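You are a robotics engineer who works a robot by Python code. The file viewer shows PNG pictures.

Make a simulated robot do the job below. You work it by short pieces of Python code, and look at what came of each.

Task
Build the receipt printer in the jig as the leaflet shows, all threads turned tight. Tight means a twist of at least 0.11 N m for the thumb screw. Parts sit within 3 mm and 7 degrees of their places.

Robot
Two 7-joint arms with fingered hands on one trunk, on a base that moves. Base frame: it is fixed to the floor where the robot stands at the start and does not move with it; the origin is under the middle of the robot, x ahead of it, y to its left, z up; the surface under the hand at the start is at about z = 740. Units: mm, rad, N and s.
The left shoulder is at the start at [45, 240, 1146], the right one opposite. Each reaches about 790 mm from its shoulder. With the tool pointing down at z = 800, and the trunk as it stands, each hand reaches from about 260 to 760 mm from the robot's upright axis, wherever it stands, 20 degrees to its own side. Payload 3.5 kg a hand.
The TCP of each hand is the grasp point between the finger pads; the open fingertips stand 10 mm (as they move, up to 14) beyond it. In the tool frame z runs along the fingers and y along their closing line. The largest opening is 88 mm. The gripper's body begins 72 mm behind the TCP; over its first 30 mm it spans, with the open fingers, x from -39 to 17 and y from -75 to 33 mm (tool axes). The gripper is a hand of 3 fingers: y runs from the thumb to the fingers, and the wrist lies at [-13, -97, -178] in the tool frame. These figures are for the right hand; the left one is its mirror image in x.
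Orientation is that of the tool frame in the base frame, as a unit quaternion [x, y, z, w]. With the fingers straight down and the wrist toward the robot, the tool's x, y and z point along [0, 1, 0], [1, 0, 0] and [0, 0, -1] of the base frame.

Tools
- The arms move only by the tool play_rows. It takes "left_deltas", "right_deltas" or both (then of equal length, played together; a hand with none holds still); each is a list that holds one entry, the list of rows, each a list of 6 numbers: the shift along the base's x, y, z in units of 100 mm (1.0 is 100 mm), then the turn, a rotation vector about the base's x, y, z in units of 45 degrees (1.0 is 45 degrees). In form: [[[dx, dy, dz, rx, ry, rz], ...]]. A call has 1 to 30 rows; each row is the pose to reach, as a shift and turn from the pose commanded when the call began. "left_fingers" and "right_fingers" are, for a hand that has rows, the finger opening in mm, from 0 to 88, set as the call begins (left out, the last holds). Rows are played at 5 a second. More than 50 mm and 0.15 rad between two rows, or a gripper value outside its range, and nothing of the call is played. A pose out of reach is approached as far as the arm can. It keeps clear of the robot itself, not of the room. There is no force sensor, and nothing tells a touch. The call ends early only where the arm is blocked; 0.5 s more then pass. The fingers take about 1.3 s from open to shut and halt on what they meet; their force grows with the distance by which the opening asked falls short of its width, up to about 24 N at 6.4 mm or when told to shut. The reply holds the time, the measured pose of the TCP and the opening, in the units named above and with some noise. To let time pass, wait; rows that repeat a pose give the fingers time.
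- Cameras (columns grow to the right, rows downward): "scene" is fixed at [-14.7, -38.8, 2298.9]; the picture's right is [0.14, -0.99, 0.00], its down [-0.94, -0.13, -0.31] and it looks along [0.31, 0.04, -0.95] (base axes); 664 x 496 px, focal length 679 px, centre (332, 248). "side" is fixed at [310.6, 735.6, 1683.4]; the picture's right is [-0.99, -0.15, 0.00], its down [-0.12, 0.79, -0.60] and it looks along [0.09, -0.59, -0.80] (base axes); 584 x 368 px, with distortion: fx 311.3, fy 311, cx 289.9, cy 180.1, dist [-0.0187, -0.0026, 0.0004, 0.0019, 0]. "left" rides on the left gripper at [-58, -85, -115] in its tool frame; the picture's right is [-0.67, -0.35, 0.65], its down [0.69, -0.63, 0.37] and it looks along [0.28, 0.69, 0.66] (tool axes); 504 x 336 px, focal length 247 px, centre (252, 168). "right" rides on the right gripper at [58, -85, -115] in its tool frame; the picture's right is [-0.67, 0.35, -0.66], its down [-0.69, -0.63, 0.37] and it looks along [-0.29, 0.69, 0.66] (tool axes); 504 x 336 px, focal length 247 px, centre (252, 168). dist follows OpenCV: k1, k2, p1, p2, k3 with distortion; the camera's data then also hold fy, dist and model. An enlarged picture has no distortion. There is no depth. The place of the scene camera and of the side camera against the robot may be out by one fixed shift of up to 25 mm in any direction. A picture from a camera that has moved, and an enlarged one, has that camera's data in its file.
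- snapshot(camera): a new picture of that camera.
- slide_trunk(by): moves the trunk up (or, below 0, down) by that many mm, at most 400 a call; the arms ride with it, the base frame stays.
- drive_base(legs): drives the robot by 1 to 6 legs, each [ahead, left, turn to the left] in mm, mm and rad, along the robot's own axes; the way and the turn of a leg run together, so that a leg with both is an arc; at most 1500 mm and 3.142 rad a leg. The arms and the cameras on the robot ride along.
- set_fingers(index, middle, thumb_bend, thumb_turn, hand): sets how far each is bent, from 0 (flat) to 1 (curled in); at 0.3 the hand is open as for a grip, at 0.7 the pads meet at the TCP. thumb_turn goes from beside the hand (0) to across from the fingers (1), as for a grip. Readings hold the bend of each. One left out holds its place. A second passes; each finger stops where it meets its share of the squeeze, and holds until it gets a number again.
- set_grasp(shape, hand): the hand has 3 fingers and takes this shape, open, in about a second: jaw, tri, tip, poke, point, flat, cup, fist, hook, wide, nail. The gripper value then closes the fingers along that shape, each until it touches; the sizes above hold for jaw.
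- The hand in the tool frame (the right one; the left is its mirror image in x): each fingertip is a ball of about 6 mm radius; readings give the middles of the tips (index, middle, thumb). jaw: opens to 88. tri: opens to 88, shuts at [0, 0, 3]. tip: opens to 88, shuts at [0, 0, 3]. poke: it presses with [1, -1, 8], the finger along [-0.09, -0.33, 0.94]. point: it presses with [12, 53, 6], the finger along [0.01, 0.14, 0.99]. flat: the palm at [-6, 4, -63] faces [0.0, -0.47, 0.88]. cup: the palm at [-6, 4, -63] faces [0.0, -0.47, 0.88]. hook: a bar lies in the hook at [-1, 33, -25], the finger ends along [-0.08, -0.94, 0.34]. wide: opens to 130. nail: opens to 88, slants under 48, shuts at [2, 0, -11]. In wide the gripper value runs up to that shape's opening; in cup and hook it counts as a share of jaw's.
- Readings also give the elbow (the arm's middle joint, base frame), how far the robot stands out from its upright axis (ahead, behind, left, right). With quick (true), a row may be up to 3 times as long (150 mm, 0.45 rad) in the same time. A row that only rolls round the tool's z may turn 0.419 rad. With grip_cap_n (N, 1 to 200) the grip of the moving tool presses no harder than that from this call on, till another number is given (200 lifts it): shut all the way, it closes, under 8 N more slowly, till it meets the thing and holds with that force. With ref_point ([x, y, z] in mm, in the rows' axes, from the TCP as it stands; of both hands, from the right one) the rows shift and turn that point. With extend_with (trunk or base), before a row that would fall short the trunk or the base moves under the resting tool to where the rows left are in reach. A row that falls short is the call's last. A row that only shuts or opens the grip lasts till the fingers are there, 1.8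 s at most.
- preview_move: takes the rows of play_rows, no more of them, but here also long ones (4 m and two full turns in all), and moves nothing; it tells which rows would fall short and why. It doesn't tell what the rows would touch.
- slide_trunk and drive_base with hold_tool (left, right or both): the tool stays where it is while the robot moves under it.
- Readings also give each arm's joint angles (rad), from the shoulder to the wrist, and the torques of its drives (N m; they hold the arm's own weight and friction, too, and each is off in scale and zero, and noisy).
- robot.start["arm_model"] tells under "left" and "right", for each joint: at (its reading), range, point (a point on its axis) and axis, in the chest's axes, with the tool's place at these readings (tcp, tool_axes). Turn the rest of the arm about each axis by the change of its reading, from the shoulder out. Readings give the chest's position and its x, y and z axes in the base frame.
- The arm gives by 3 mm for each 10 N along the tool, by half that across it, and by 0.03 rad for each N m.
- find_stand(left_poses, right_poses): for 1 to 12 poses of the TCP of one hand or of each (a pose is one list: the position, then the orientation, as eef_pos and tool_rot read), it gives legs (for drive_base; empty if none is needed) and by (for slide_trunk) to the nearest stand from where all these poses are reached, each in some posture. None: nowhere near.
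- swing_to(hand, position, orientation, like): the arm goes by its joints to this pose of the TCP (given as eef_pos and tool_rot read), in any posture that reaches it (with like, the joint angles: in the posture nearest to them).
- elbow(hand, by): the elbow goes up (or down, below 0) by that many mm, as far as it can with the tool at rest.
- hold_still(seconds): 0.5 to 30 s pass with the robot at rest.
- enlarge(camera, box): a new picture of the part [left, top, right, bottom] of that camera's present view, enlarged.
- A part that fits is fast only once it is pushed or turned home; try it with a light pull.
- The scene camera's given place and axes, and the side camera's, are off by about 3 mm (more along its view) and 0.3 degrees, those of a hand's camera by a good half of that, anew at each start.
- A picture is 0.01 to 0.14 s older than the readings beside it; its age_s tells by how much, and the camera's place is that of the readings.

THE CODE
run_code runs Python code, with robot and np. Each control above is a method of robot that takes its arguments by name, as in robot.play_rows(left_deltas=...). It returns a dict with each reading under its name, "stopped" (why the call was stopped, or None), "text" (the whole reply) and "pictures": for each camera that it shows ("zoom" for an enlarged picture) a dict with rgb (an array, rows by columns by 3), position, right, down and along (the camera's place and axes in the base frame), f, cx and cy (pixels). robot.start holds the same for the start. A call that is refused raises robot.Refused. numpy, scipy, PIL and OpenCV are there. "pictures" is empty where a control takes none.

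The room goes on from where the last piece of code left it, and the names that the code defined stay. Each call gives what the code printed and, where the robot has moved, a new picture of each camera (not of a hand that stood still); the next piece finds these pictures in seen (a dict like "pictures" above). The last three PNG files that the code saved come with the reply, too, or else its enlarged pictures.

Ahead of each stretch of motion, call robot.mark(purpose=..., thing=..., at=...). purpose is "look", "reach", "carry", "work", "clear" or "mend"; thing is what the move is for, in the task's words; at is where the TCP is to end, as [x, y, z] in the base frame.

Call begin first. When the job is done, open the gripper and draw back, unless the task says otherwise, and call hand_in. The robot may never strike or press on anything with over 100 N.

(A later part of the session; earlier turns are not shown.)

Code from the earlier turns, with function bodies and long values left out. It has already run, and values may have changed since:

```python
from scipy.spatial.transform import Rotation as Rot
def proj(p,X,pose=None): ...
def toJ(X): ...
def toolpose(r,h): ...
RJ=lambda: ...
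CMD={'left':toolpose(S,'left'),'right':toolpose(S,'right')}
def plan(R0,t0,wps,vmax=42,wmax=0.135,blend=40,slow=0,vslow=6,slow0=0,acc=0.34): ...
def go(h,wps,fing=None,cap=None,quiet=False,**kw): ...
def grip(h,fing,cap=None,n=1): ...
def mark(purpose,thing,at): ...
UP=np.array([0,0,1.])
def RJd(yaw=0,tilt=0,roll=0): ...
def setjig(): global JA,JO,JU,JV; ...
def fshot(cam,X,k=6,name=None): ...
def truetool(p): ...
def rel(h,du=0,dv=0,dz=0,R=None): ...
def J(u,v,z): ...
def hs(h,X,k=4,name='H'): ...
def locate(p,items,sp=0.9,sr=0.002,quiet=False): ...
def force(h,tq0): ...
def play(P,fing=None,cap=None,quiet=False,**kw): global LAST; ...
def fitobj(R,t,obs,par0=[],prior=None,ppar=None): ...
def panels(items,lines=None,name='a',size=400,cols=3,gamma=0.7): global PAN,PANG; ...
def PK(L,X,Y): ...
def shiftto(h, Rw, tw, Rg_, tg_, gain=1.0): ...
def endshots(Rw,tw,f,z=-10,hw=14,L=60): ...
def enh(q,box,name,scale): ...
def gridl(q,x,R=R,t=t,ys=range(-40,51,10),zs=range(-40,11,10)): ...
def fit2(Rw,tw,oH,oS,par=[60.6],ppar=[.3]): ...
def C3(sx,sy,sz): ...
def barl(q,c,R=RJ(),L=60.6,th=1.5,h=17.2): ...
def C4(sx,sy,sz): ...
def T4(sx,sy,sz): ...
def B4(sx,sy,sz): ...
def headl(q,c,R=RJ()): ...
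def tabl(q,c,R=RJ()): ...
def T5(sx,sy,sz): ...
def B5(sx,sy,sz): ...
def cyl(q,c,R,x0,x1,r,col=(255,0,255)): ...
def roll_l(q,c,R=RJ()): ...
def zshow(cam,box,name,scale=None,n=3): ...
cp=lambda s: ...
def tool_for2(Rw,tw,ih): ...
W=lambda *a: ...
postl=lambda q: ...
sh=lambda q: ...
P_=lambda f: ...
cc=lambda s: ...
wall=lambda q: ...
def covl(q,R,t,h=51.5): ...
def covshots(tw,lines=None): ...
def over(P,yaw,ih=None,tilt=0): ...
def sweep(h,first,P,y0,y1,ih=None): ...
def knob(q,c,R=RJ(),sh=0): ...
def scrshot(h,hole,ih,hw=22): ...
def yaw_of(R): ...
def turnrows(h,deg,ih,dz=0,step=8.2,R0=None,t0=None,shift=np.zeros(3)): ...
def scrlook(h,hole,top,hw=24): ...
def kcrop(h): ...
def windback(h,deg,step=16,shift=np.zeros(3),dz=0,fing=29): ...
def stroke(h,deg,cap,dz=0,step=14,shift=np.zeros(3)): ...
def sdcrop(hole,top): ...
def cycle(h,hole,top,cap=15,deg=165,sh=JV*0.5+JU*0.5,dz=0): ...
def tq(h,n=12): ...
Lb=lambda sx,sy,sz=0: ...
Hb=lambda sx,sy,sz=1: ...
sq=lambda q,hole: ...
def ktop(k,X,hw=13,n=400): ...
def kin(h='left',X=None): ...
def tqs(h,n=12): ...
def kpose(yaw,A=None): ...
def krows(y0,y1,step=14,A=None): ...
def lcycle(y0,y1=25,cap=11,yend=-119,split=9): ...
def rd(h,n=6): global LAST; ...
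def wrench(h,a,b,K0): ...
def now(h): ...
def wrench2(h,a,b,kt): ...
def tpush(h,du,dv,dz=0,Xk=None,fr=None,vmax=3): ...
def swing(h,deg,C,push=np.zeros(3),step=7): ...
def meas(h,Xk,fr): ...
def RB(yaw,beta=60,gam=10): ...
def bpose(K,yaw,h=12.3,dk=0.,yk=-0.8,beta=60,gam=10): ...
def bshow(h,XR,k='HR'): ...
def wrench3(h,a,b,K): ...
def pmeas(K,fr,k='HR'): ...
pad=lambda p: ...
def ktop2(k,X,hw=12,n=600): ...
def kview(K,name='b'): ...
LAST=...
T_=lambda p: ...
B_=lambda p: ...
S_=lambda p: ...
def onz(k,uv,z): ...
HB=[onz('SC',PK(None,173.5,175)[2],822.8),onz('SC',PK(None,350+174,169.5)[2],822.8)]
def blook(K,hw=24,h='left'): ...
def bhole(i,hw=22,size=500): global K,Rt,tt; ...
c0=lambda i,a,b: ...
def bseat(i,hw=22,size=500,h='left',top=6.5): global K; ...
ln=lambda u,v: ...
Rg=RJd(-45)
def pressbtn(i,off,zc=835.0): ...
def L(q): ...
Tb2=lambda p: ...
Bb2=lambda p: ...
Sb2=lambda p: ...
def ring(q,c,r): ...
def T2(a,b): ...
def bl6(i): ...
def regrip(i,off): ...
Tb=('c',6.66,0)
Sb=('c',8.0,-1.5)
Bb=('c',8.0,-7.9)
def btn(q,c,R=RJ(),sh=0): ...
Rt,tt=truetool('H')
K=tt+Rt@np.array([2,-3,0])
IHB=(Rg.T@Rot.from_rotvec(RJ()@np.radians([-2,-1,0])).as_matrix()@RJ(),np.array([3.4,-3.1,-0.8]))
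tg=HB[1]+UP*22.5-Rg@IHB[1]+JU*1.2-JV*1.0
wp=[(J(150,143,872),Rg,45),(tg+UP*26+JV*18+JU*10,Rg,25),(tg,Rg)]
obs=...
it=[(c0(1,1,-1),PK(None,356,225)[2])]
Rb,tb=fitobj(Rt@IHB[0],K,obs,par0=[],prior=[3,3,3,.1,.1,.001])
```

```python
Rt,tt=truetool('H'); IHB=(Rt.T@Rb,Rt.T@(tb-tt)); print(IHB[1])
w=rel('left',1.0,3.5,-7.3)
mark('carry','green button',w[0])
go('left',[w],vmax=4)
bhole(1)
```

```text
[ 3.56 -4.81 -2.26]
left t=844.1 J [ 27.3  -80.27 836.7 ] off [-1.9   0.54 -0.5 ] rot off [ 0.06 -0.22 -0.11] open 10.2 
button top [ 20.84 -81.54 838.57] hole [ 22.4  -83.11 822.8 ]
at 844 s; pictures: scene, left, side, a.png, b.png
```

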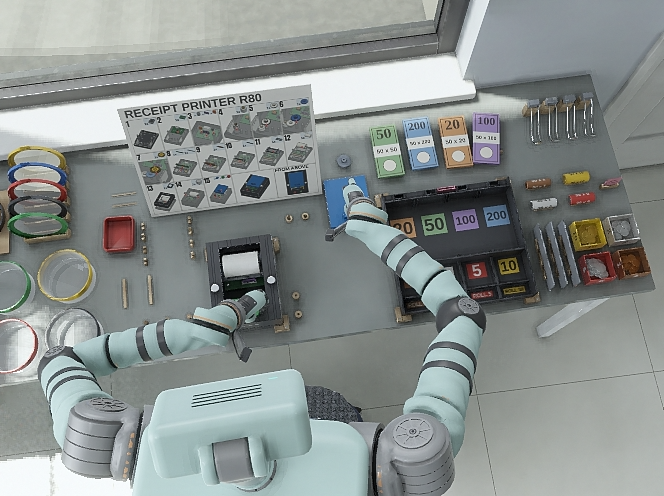

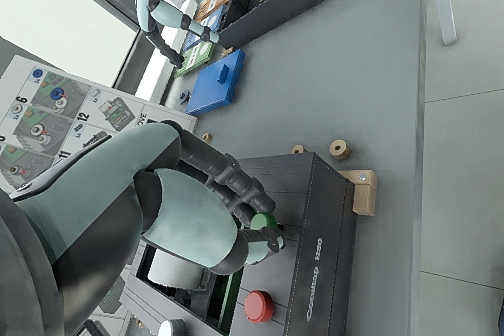

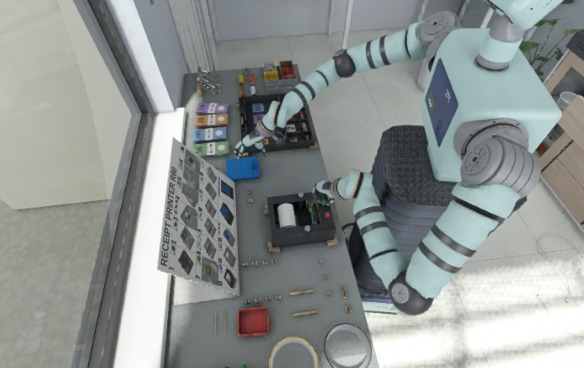

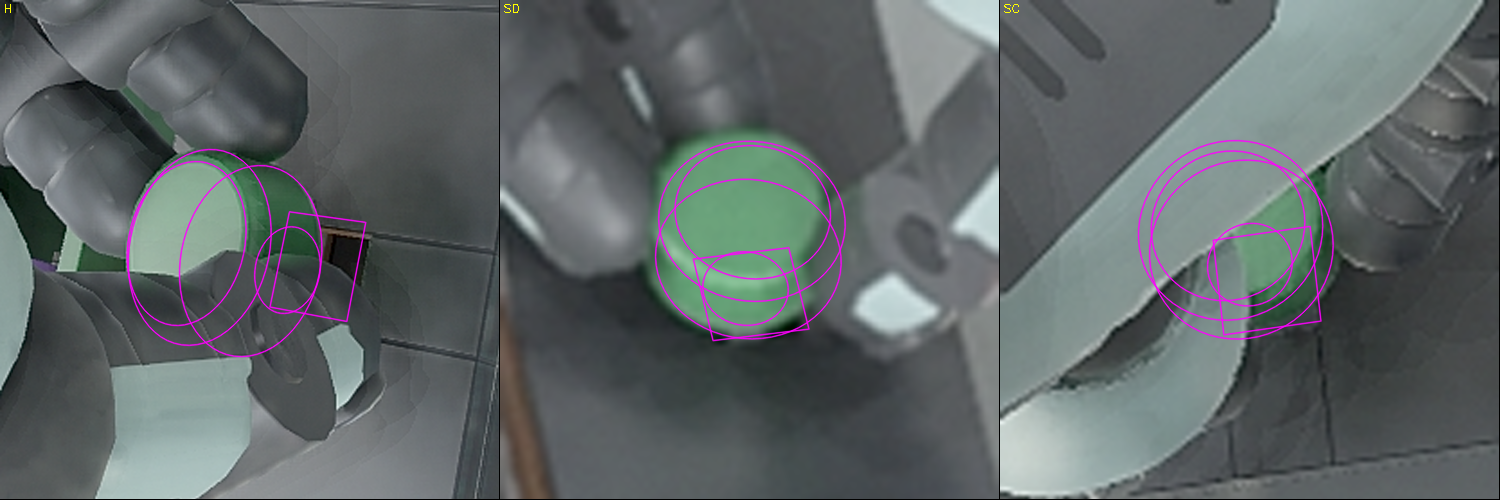

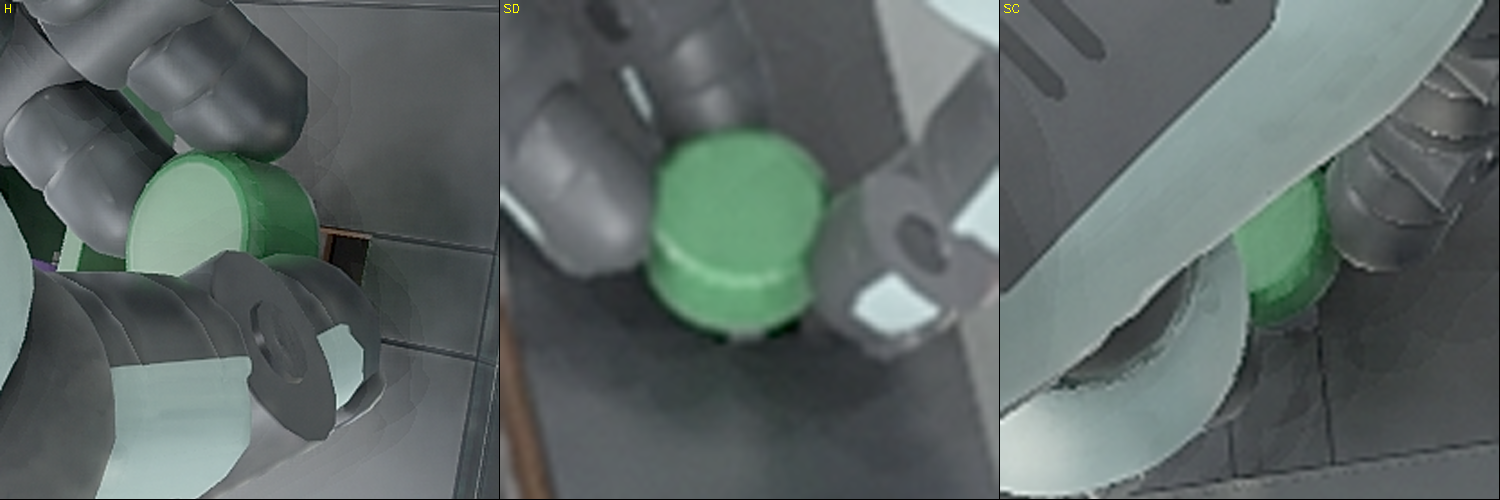

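```python
obs=[PK(Tb,246,225),PK(Tb,234,185),PK(Tb,203,160),PK(Tb,160,180),PK(Tb,133,238),
     PK(Bb,320,238),PK(Bb,308,197),PK(Bb,282,171),PK(Sb,126,250),PK(Sb,212,151),PK(Sb,147,186),
     PK(Sb,742,129),PK(Sb,651,205),PK(Sb,676,151),PK(Sb,810,155),PK(Sb,829,192),PK(Bb,740,333),PK(Bb,674,307),PK(Bb,797,314),PK(Bb,647,260),
     PK(Sb,1331,220),PK(Bb,1265,329),PK(Bb,1318,302),PK(Bb,1339,250),PK(Tb,1257,290),PK(Tb,1303,268),PK(Tb,1320,225)]
it=[(c0(1,1,-1),PK(None,371,233)[2])]
locate('H',it,sp=1.5)
Rb,tb=fitobj(Rb,K,obs,par0=[],prior=[3,3,3,.03,.03,.001])
Rb2,tb2=fitobj(Rb,K,obs[11:],par0=[],prior=[3,3,3,.03,.03,.001])
Rt,tt=truetool('H'); print(toJ(tt),Rt.T@(tb-tt)); print(LAST['left_joint angles'],LAST['left_elbow'] if 'left_elbow' in LAST else '')
print(LAST['text'])
```

```text
perr [0.77 0.46 0.44] [-0.01 -0.01 -0.01] res [-0. -0.]
res/sigma [-0.7 -1.2  0.9 -1.8 -3.4 -1.  -0.8 -0.2  1.5 -1.4  2.4  1.1 -0.3  0.8  0.9 -1.2  1.3  0.8  0.   0.2 -0.   0.5  1.4 -0.2  0.6  3.3  2.6] par []
J [ 21.7  -80.99 838.86] rot [-2.03 -1.49 -0.11]
res/sigma [ 1.2 -0.3  0.8  1.1 -1.   1.4  0.7  0.1 -0.  -1.5 -0.   0.4 -1.3 -0.5  1.7  1. ] par []
J [ 22.01 -81.09 838.46] rot [-1.28 -0.79 -0.11]
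[ 27.57 -80.18 836.8 ] [ 3.57 -4.72 -2.09]
[0.431, 0.705, -1.021, 2.182, 0.639, -1.415, 1.169] [99.7, 487.1, 1005.8]
clock: 844.1
left_eef_pos: [302.0, 169.3, 836.7]
left_tool_rot: [0.859, 0.511, 0.0, 0.002]
left_opening: 10.2
left_shape: jaw
left_bend: [0.7, 0.69, 0.61, 1.0]
left_fingertips: [[-4.8, 6.1, 3.3], [10.2, 7.6, 2.4], [-0.1, -16.0, 2.2]]
left_joint angles: [0.431, 0.705, -1.021, 2.182, 0.639, -1.415, 1.169]
left_joint torques: [6.55, 3.23, 1.99, 4.4, -0.24, 0.19, 0.19]
left_elbow: [99.7, 487.1, 1005.8]
right_eef_pos: [579.2, 1.5, 821.1]
right_tool_rot: [0.597, 0.802, 0.02, 0.016]
right_opening: 87.1
right_shape: jaw
right_bend: [0.32, 0.3, 0.3, 0.97]
right_fingertips: [[4.8, 47.3, 3.0], [-9.0, 49.4, 3.2], [-0.3, -50.0, 1.7]]
right_joint angles: [0.97, 0.529, -1.124, 1.183, 0.806, -0.92, 1.098]
right_joint torques: [12.83, 2.59, 6.49, 3.16, -0.29, 0.0, -0.07]
right_elbow: [282.3, -232.7, 1078.8]
left joints allow a turn about the tool's z of: [5.061, -1.396]
trunk travel left (down, up): [-303.0, 152.0]
robot x, y, heading: [-28.6, 70.6, 0.07]
stands out: [666.0, 240.0, 477.0, 397.0]
chest position: [-36.0, 70.1, 1227.1]
chest axes: [[0.9955, 0.0693, -0.0648], [-0.0695, 0.9976, -0.0002], [0.0646, 0.0047, 0.9979]]
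at 844 s; pictures: none, as the robot has not moved
```

```python
IHB=(Rt.T@Rb,Rt.T@(tb-tt))
w=rel('left',0.3,-1.4,-2.5)
mark('carry','green button',w[0])
go('left',[w],vmax=1.5)
bhole(1)
```

```text
left t=845.6 J [ 28.2 -81.8 834.7] off [-1.29  0.42  0.  ] rot off [ 0.17 -0.19 -0.11] open 9.0 
button top [ 22.35 -82.3  836.97] hole [ 22.4  -83.11 822.8 ]
at 846 s; pictures: scene, side, a.png, b.png
```

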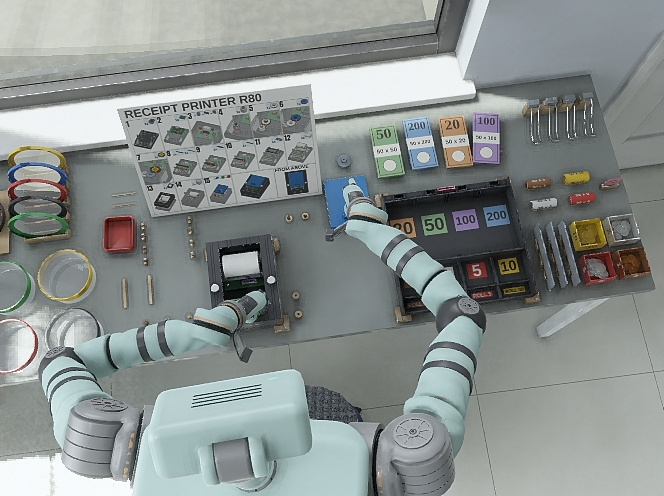

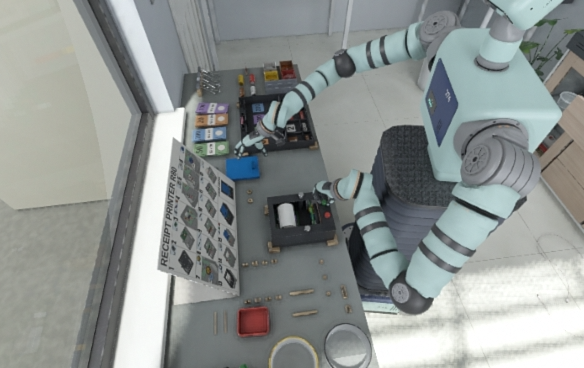

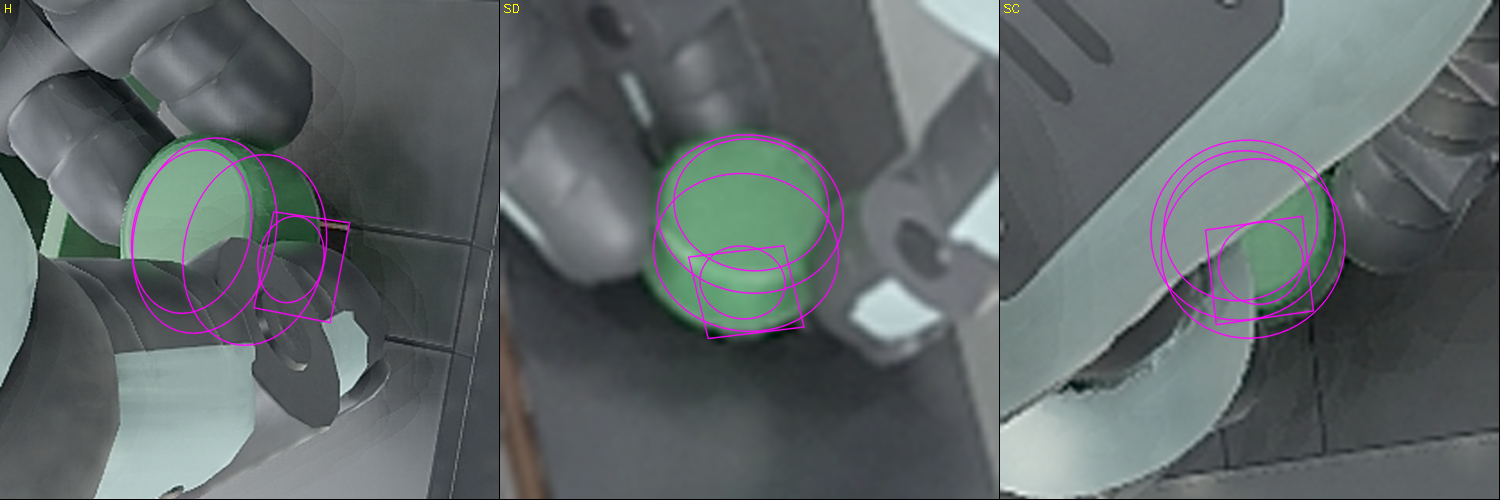

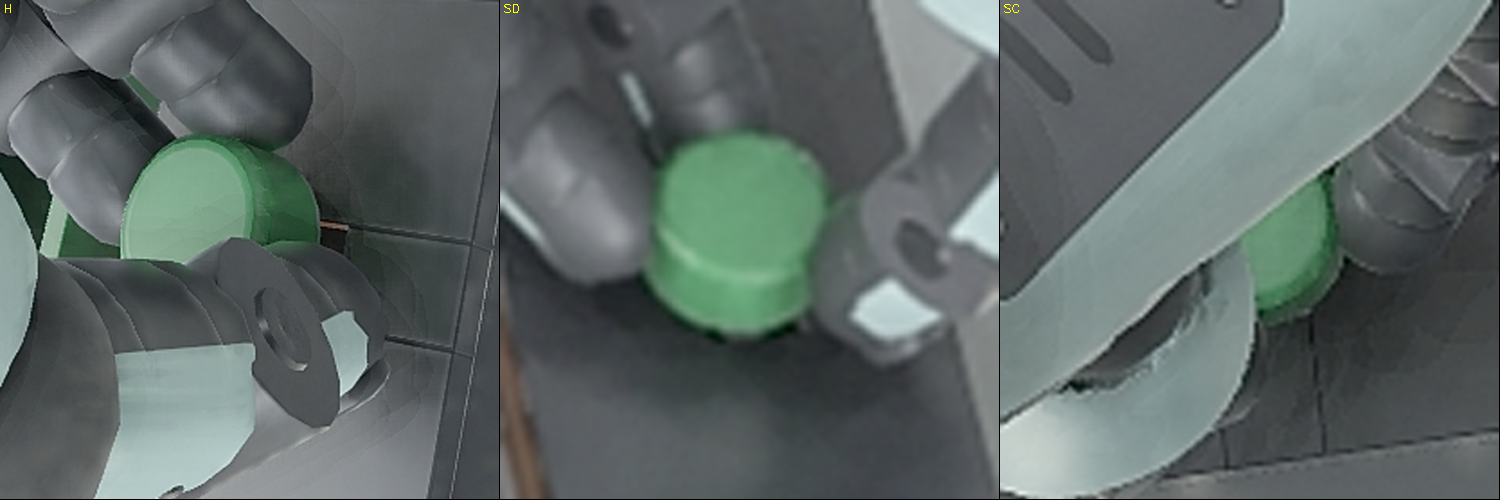

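```python
obs=[PK(Tb,248,208),PK(Tb,234,167),PK(Tb,198,144),PK(Tb,156,164),PK(Tb,128,222),
     PK(Bb,320,222),PK(Bb,306,181),PK(Bb,278,155),PK(Sb,121,235),PK(Sb,205,135),PK(Sb,142,170),
     PK(Sb,742,130),PK(Sb,652,205),PK(Sb,676,153),PK(Sb,810,156),PK(Sb,829,195),PK(Bb,738,334),PK(Bb,672,309),PK(Bb,795,316),PK(Bb,645,260),
     PK(Sb,1336,220),PK(Bb,1268,325),PK(Bb,1321,299),PK(Bb,1342,250),PK(Tb,1262,290),PK(Tb,1308,268),PK(Tb,1325,225)]
it=[(c0(1,1,-1),PK(None,350,227)[2])]
locate('H',it,sp=1.5)
Rb,tb=fitobj(Rb,K,obs,par0=[],prior=[3,3,3,.03,.03,.001])
Rb2,tb2=fitobj(Rb,K,obs[11:],par0=[],prior=[3,3,3,.03,.03,.001])
Rt,tt=truetool('H'); print(toJ(tt),Rt.T@(tb-tt), toJ(tb-Rb[:,2]*12.5))
panels([(k_,(K+HB[1])/2,22) for k_ in('H','SD','SC')],lines=lambda q: btn(q,tb,Rb,sh=4.5)+[proj(q,np.array([c0(1,a,b) for a,b in((-1,-1),(1,-1),(1,1),(-1,1),(-1,-1))]))],size=500,name='a')
```

```text
perr [0.35 0.09 0.11] [-0. -0. -0.] res [-0. -0.]
res/sigma [-0.7 -0.2  1.8 -0.5 -2.1  0.5  0.3  0.8  1.7 -0.2  3.1 -0.2 -1.1 -1.4  1.  -0.6  3.   2.   2.1 -0.5 -1.3  0.1  0.3 -1.7 -0.3  1.9  1.2] par []
J [ 22.88 -81.72 837.21] rot [ 1.47 -1.48 -0.16]
res/sigma [ 1.4 -0.6  0.1  1.8 -0.7  1.6  1.3  0.5 -0.3 -0.9 -0.7  0.2 -1.1 -1.1  1.5  1.4] par []
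J [ 22.72 -81.86 836.84] rot [ 1.49 -0.54 -0.17]
[ 28.58 -81.39 835.02] [ 3.8  -4.26 -2.2 ] [ 23.2  -81.4  824.71]
at 846 s; pictures: a.png
```

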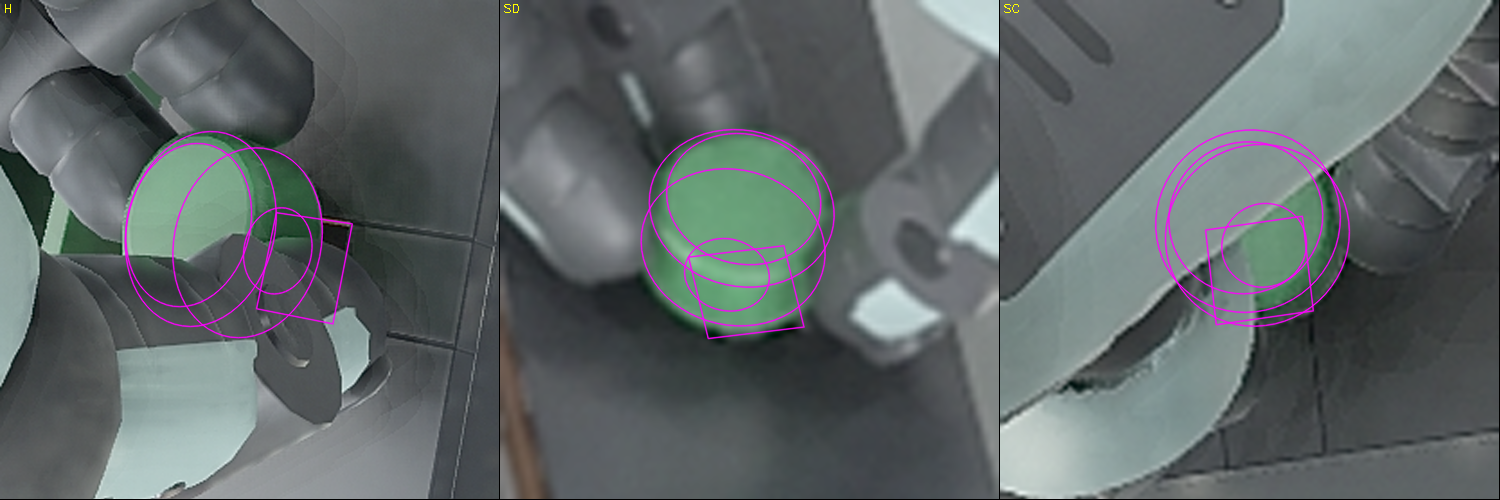

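```python
IHB=(Rt.T@Rb,Rt.T@(tb-tt))
w=rel('left',-0.7,-1.7,1.8)
mark('mend','green button',w[0])
go('left',[(rel('left',0,-0.3,1.8)[0],Rg,0.5),w],vmax=1.5)
bhole(1)
```

```text
left t=846.7 J [ 28.04 -82.69 836.1 ] off [-0.75  1.23 -0.4 ] rot off [ 0.06 -0.22 -0.11] open 6.9 
button top [ 22.25 -83.12 838.27] hole [ 22.4  -83.11 822.8 ]
at 847 s; pictures: scene, side, a.png, b.png
```

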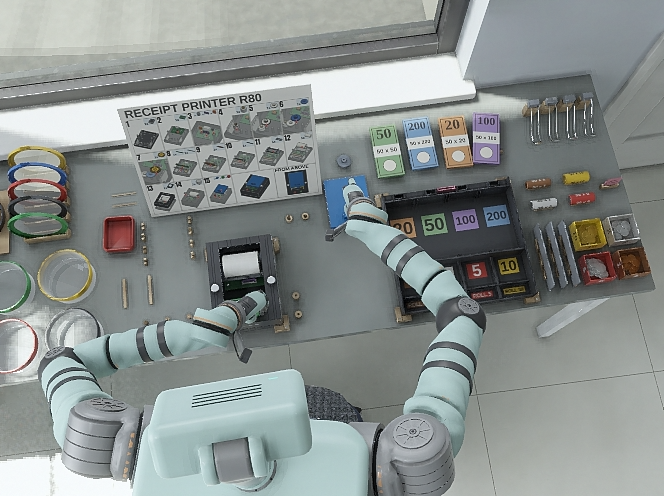

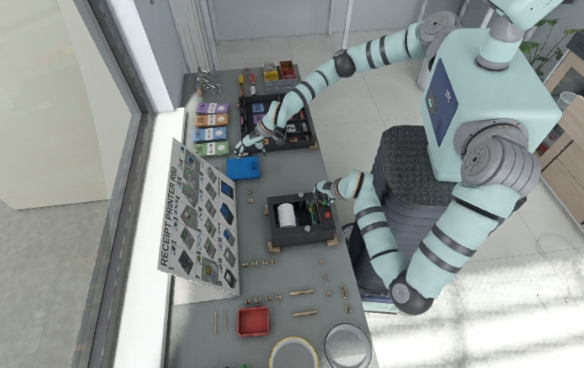

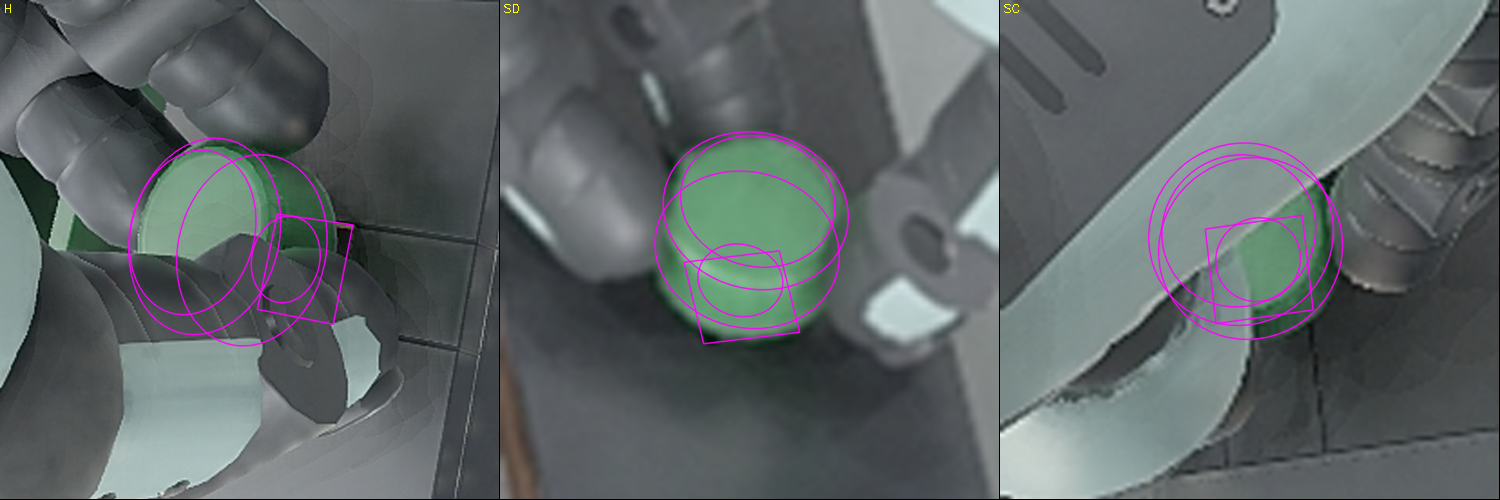

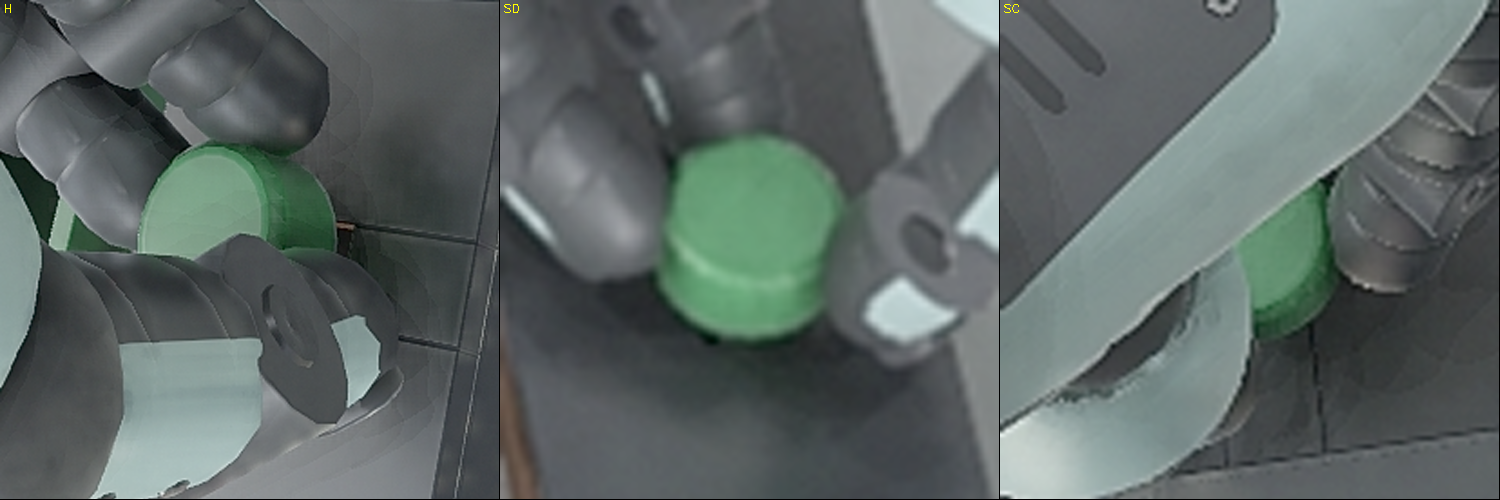

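```python
tq0=now('left')[0]
w=rel('left',0.1,-0.2,-4.2)
mark('carry','green button',w[0])
go('left',[w],vmax=2)
print(force('left',tq0), LAST['left_fingertips'])
bhole(1)
```

```text
left t=847.9 J [ 28.12 -84.17 832.8 ] off [-0.78 -0.05  0.5 ] rot off [ 0.06 -0.22 -0.11] open 6.8 
[1.53 2.79 0.47] [[-4.6, 5.6, 3.2], [9.2, 7.4, 3.9], [1.4, -15.3, 3.1]]
button top [ 22.01 -83.8  834.65] hole [ 22.4  -83.11 822.8 ]
at 848 s; pictures: scene, left, side, a.png, b.png
```

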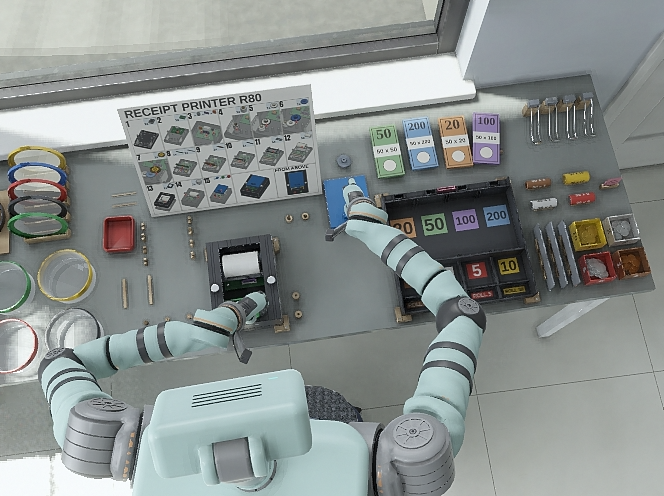

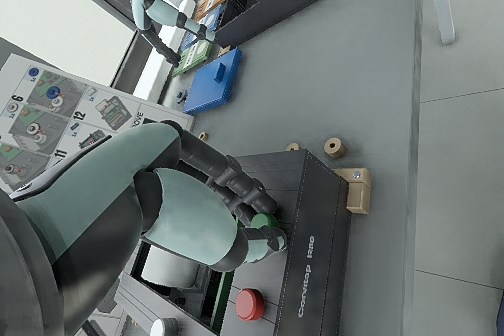

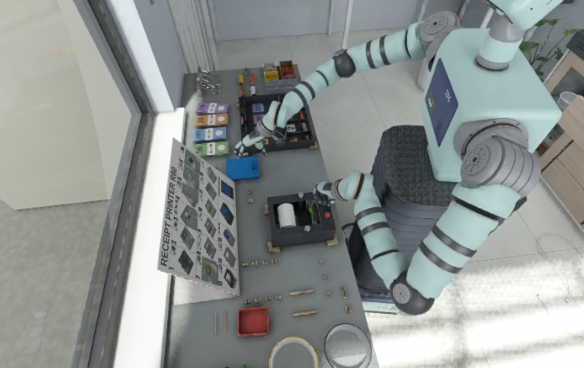

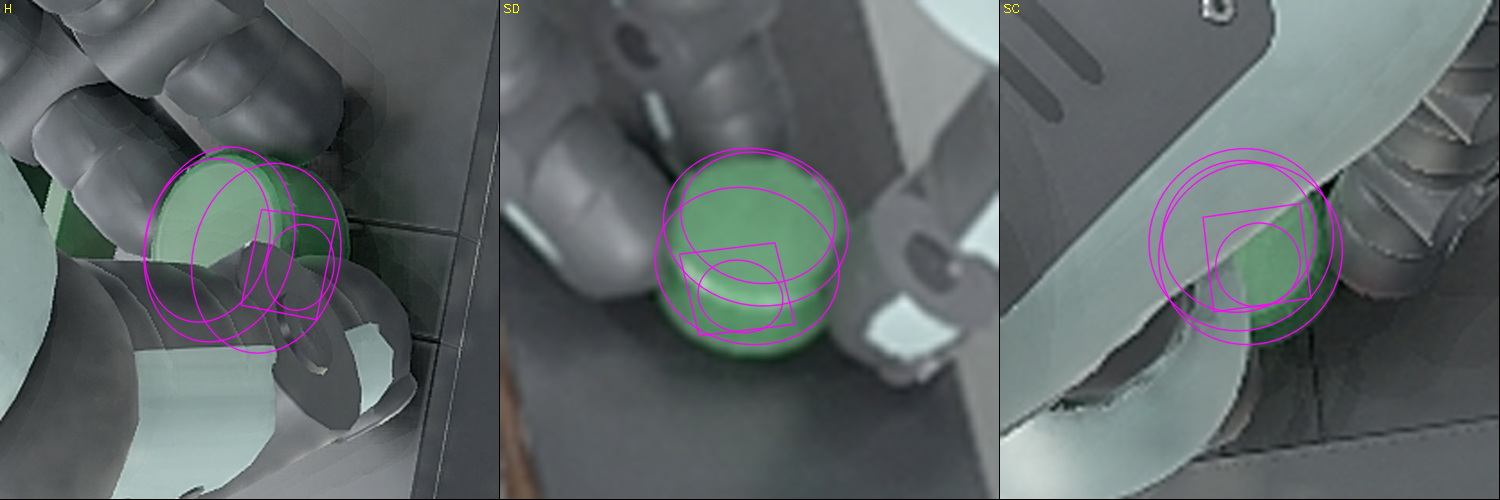

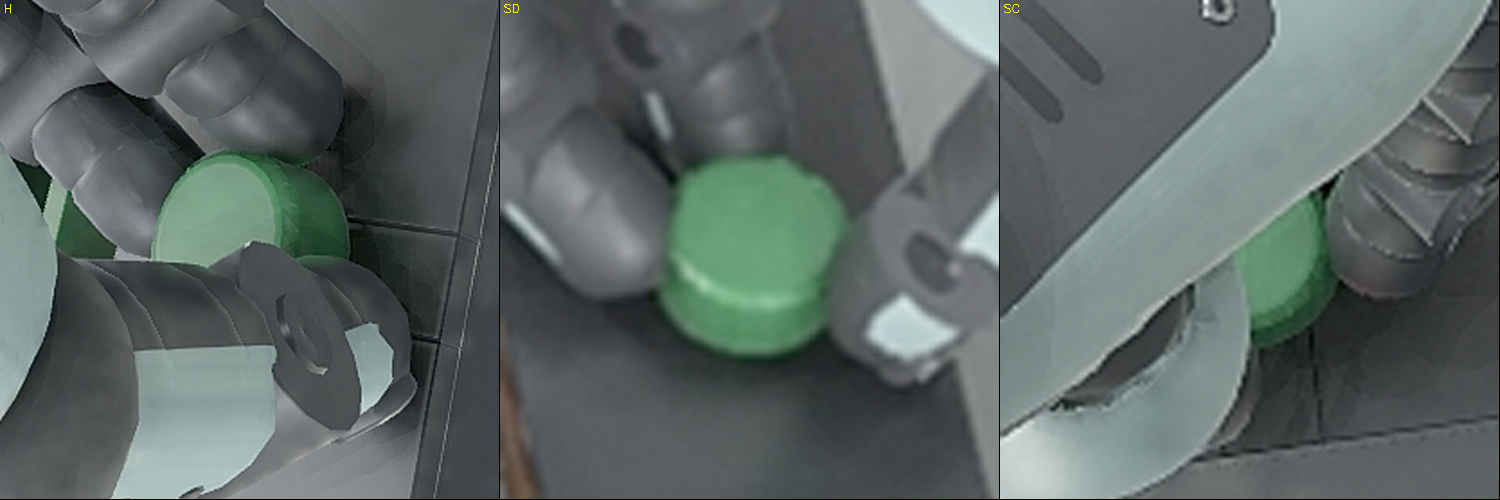

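```python
Rg=RJd(-45)
P=HB[1]-Rg@np.array([-4.0,-3.0,0])-RJ()@np.array([-0.6,0.6,0]); P[2]=846
mark('work','green button',[P[0],P[1],837])
c=CMD['left'][1]
ps=[rel('left',0,0,0.3),rel('left',0,0,1.2),rel('left',0,0,5)]+plan(Rg,c+UP*5,[(c+UP*11,Rg,3),(P,Rg)],vmax=7)
play({'left':ps},{'left':25})
bseat(1,top=8)
```

```text
left t=851.0 J [ 21.79 -78.11 845.6 ] off [-0.5   0.65 -0.4 ] rot off [ 0.06 -0.22 -0.11] open 23.3
at 851 s; pictures: scene, left, side, a.png, b.png
```

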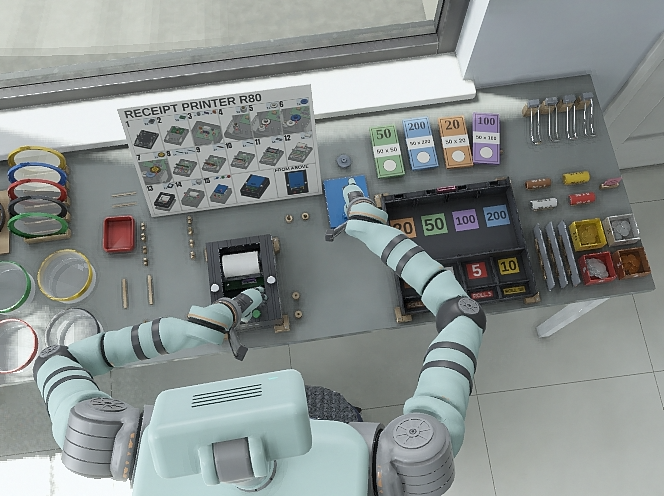

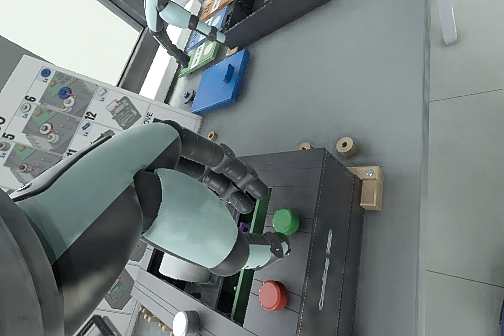

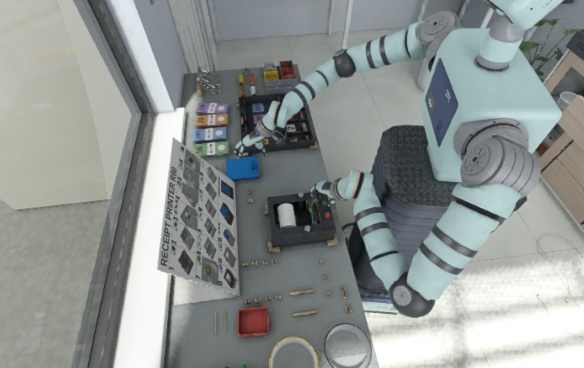

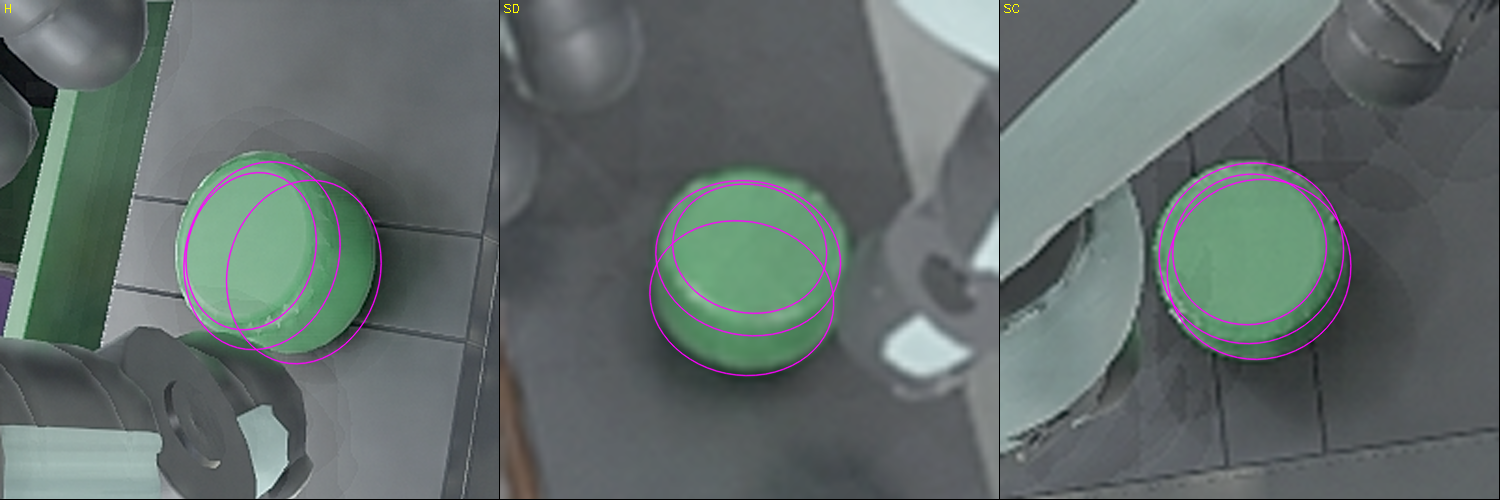

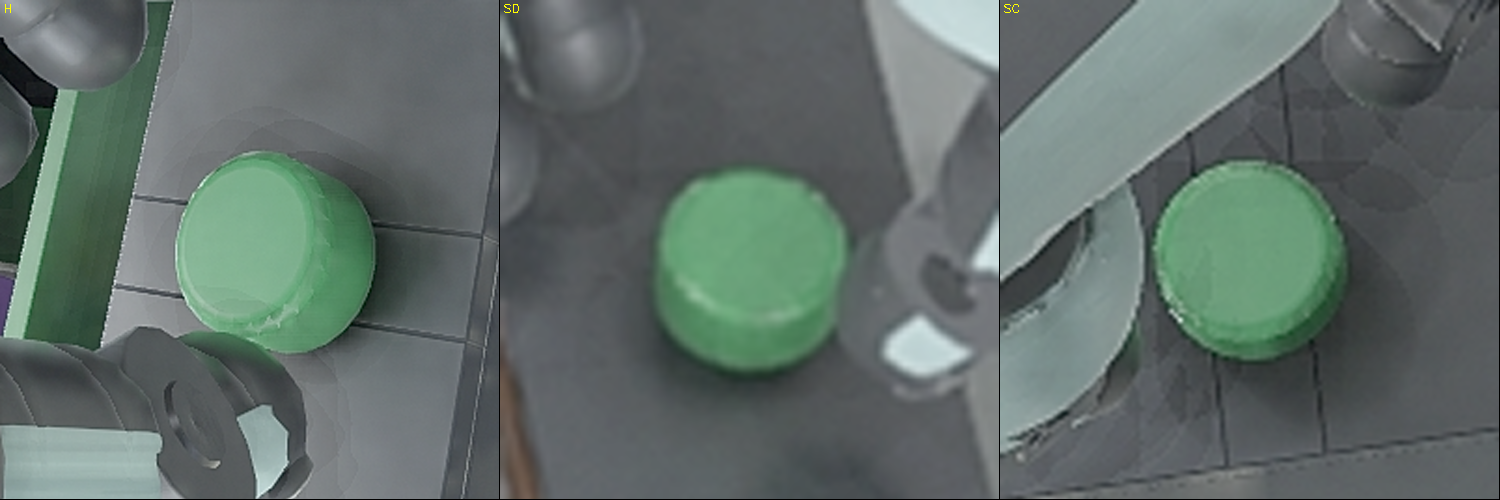

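```python
P2=P.copy(); P2[2]=844
play({'left':[(P,Rg),(P2,Rg)]},{'left':0},cap=200); tq0=now('left')[0]
F=np.array(LAST['left_fingertips']); print(F)
R_,t_=toolpose(LAST,'left'); print([toJ(t_+R_@f) for f in F])
```

```text
left t=852.5 J [ 20.58 -77.96 843.5 ] off [-1.71  0.8  -0.5 ] rot off [ 0.06 -0.22 -0.11] open 0.0 
[[-7.2 -2.1  2.2]
 [ 8.7  0.5  3.2]
 [ 0.   1.5  0.5]]
[array([ 24.18, -84.54, 841.31]), array([ 14.81, -71.44, 840.28]), array([ 21.64, -76.9 , 843.01])]
at 853 s; pictures: scene, left, side
```

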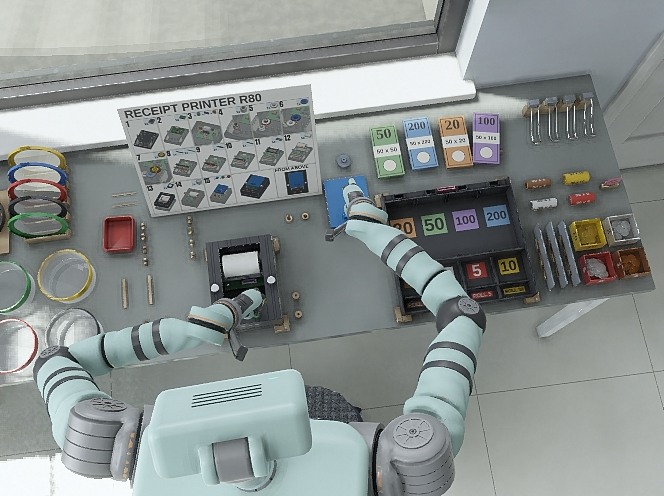

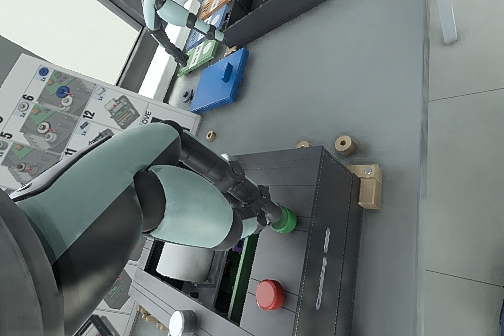

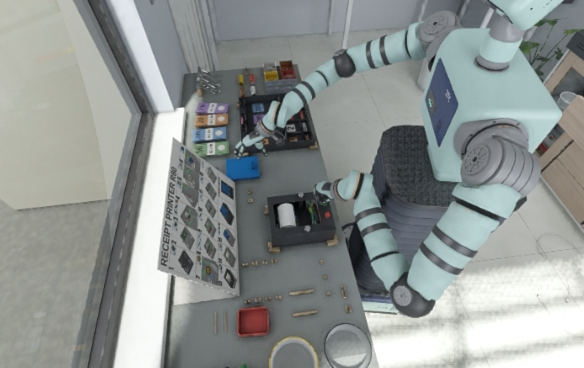

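```python
w1=rel('left',-1.2,0.6,-3); w2=rel('left',-1.2,0.6,-14.7)
mark('work','green button',[w2[0][0],w2[0][1],836])
go('left',[(w1[0],Rg,1),w2],vmax=3); print(force('left',tq0),LAST['left_fingertips'])
def bl7(i):
    hs('left',HB[i]+UP*4,6,'H6'); hs('left',HB[1-i]+UP*4,6,'H7'); print(toJ(truetool('H6')[1]))
    fshot('side',(HB[0]+HB[1])/2,6,name='SD'); fshot('scene',(HB[0]+HB[1])/2,6,name='SC')
    def L(q): return btn(q,HB[0]+UP*8)+btn(q,HB[1]+UP*8)+[proj(q,np.array([H_+JU*a*4.25+JV*9,H_+JU*a*4.25+JV*16])) for H_ in HB for a in(-1,1)]+[proj(q,np.array([H_+JU*a*4.25-JV*9,H_+JU*a*4.25-JV*16])) for H_ in HB for a in(-1,1)]
    panels([('H6',HB[i]+UP*4,15),('SD',HB[i]+UP*4,15),('SC',HB[i]+UP*4,15),('H7',HB[1-i]+UP*4,15),('SD',HB[1-i]+UP*4,15),('SC',HB[1-i]+UP*4,15)],lines=L,size=500,cols=3,name='a')
bl7(1)
```

```text
left t=854.4 J [ 19.76 -76.15 837.8 ] off [-1.33  2.01  8.5 ] rot off [ 0.14 -0.56 -0.17] open 0.0 
[-1.56 -3.48 24.18] [[-5.4, -4.1, 1.1], [8.9, 0.9, 2.3], [2.1, 1.4, 0.9]]
[ 19.61 -76.47 837.3 ]
at 854 s; pictures: scene, left, side, a.png
```

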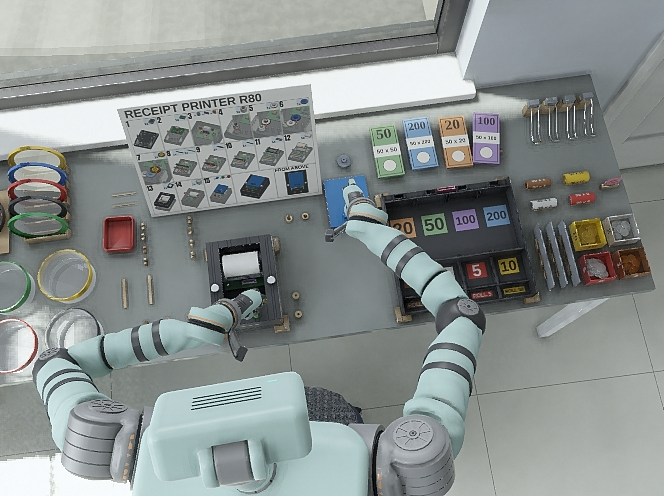

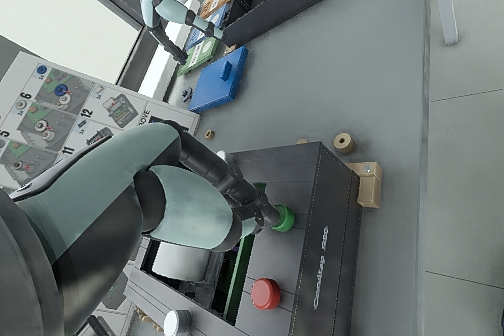

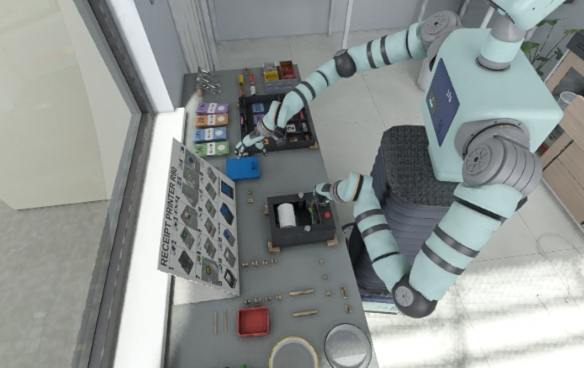

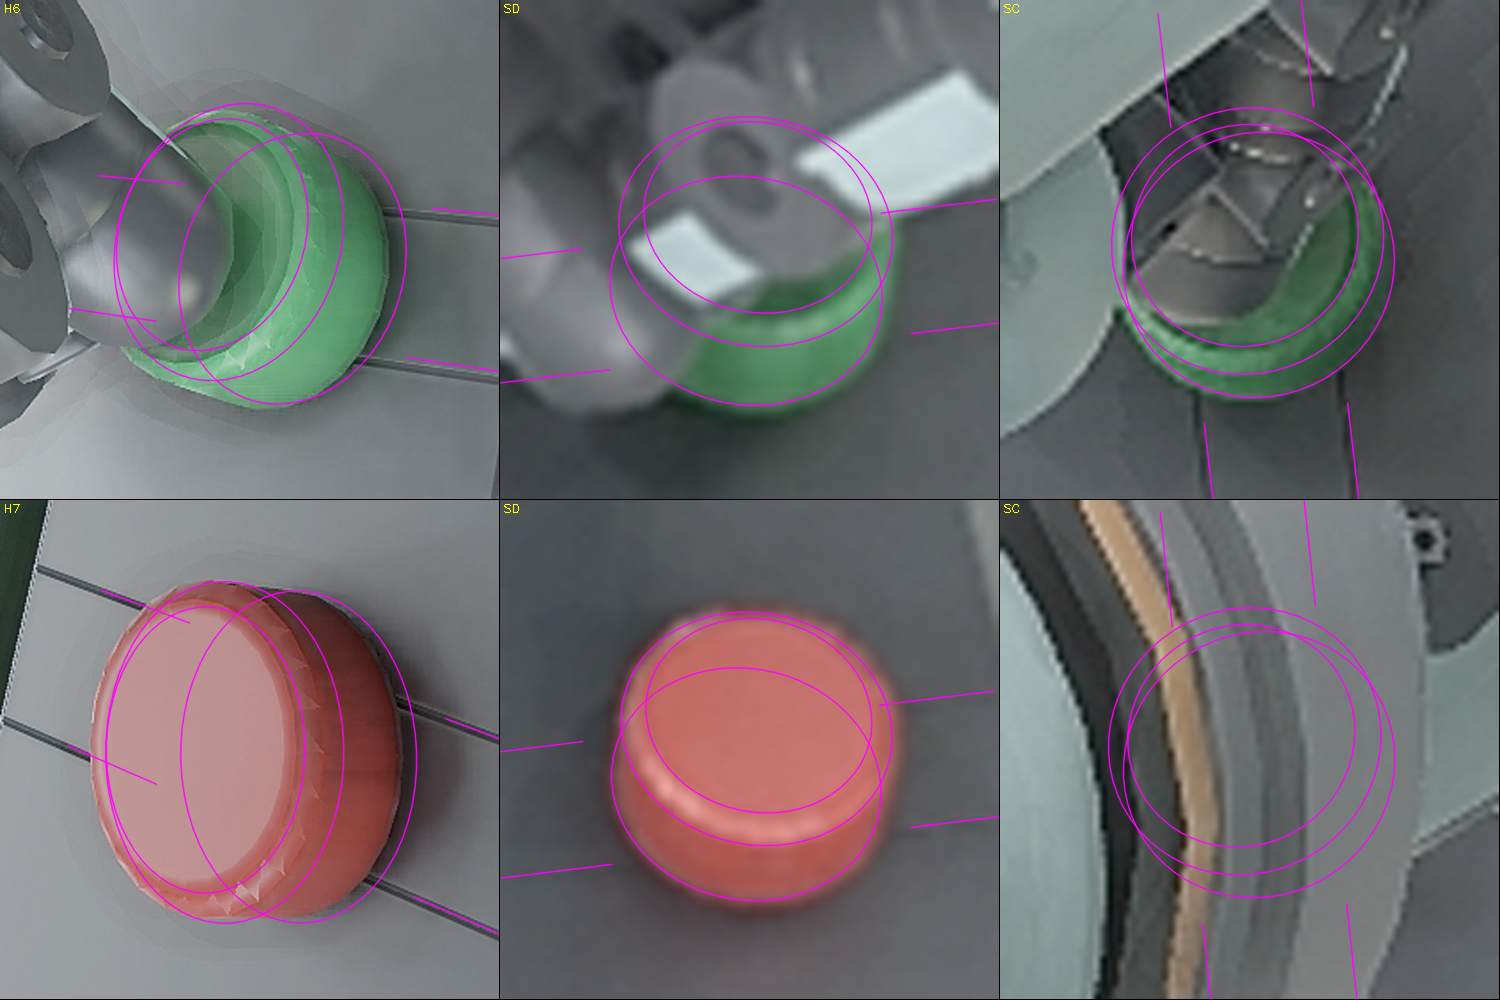

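```python
def regrip(i,off,z=833.6):
    P=HB[i]-Rg@np.array([1.8,-2.2,0])-RJ()@np.array([off[0],off[1],0]); P[2]=z
    mark('work',('red button','green button')[i],P)
    c=CMD['left'][1].copy(); c[2]=844
    go('left',[(c,Rg)],vmax=8,quiet=True)
    play({'left':[(c+UP*1,Rg),((c+P)/2*[1,1,0]+UP*845,Rg)]+plan(Rg,(c+P)/2*[1,1,0]+UP*845,[(P*[1,1,0]+UP*842,Rg,2),(P,Rg)],vmax=5)},{'left':26})
regrip(1,(-0.8,0.4))
grip('left',0,cap=5); tq0=now('left')[0]; print(LAST['left_fingertips'])
go('left',[rel('left',0,0,4.5)],vmax=2); print(force('left',tq0),LAST['left_fingertips'])
bl7(1)
```

```text
left t=857.7 J [ 24.61 -82.29 831.7 ] off [-1.42  0.93 -1.9 ] rot off [ 0.03 -0.11 -0.11] open 24.2 
left t=859.0 J [ 24.83 -82.25 832.  ] off [-1.2   0.97 -1.6 ] rot off [ 0.03 -0.11 -0.11] open 8.7 
[[-5.4, 7.8, 2.8], [10.0, 7.7, 4.2], [0.0, -14.1, 2.0]]
left t=860.5 J [ 26.71 -82.6  836.2 ] off [ 0.68  0.62 -1.9 ] rot off [ 0.14 -0.08 -0.11] open 5.6 
[-2.6   1.11  2.6 ] [[-4.4, 5.0, 2.9], [9.1, 7.0, 4.7], [-0.7, -10.0, 2.2]]
[ 25.84 -82.12 836.48]
at 861 s; pictures: scene, left, side, a.png
```

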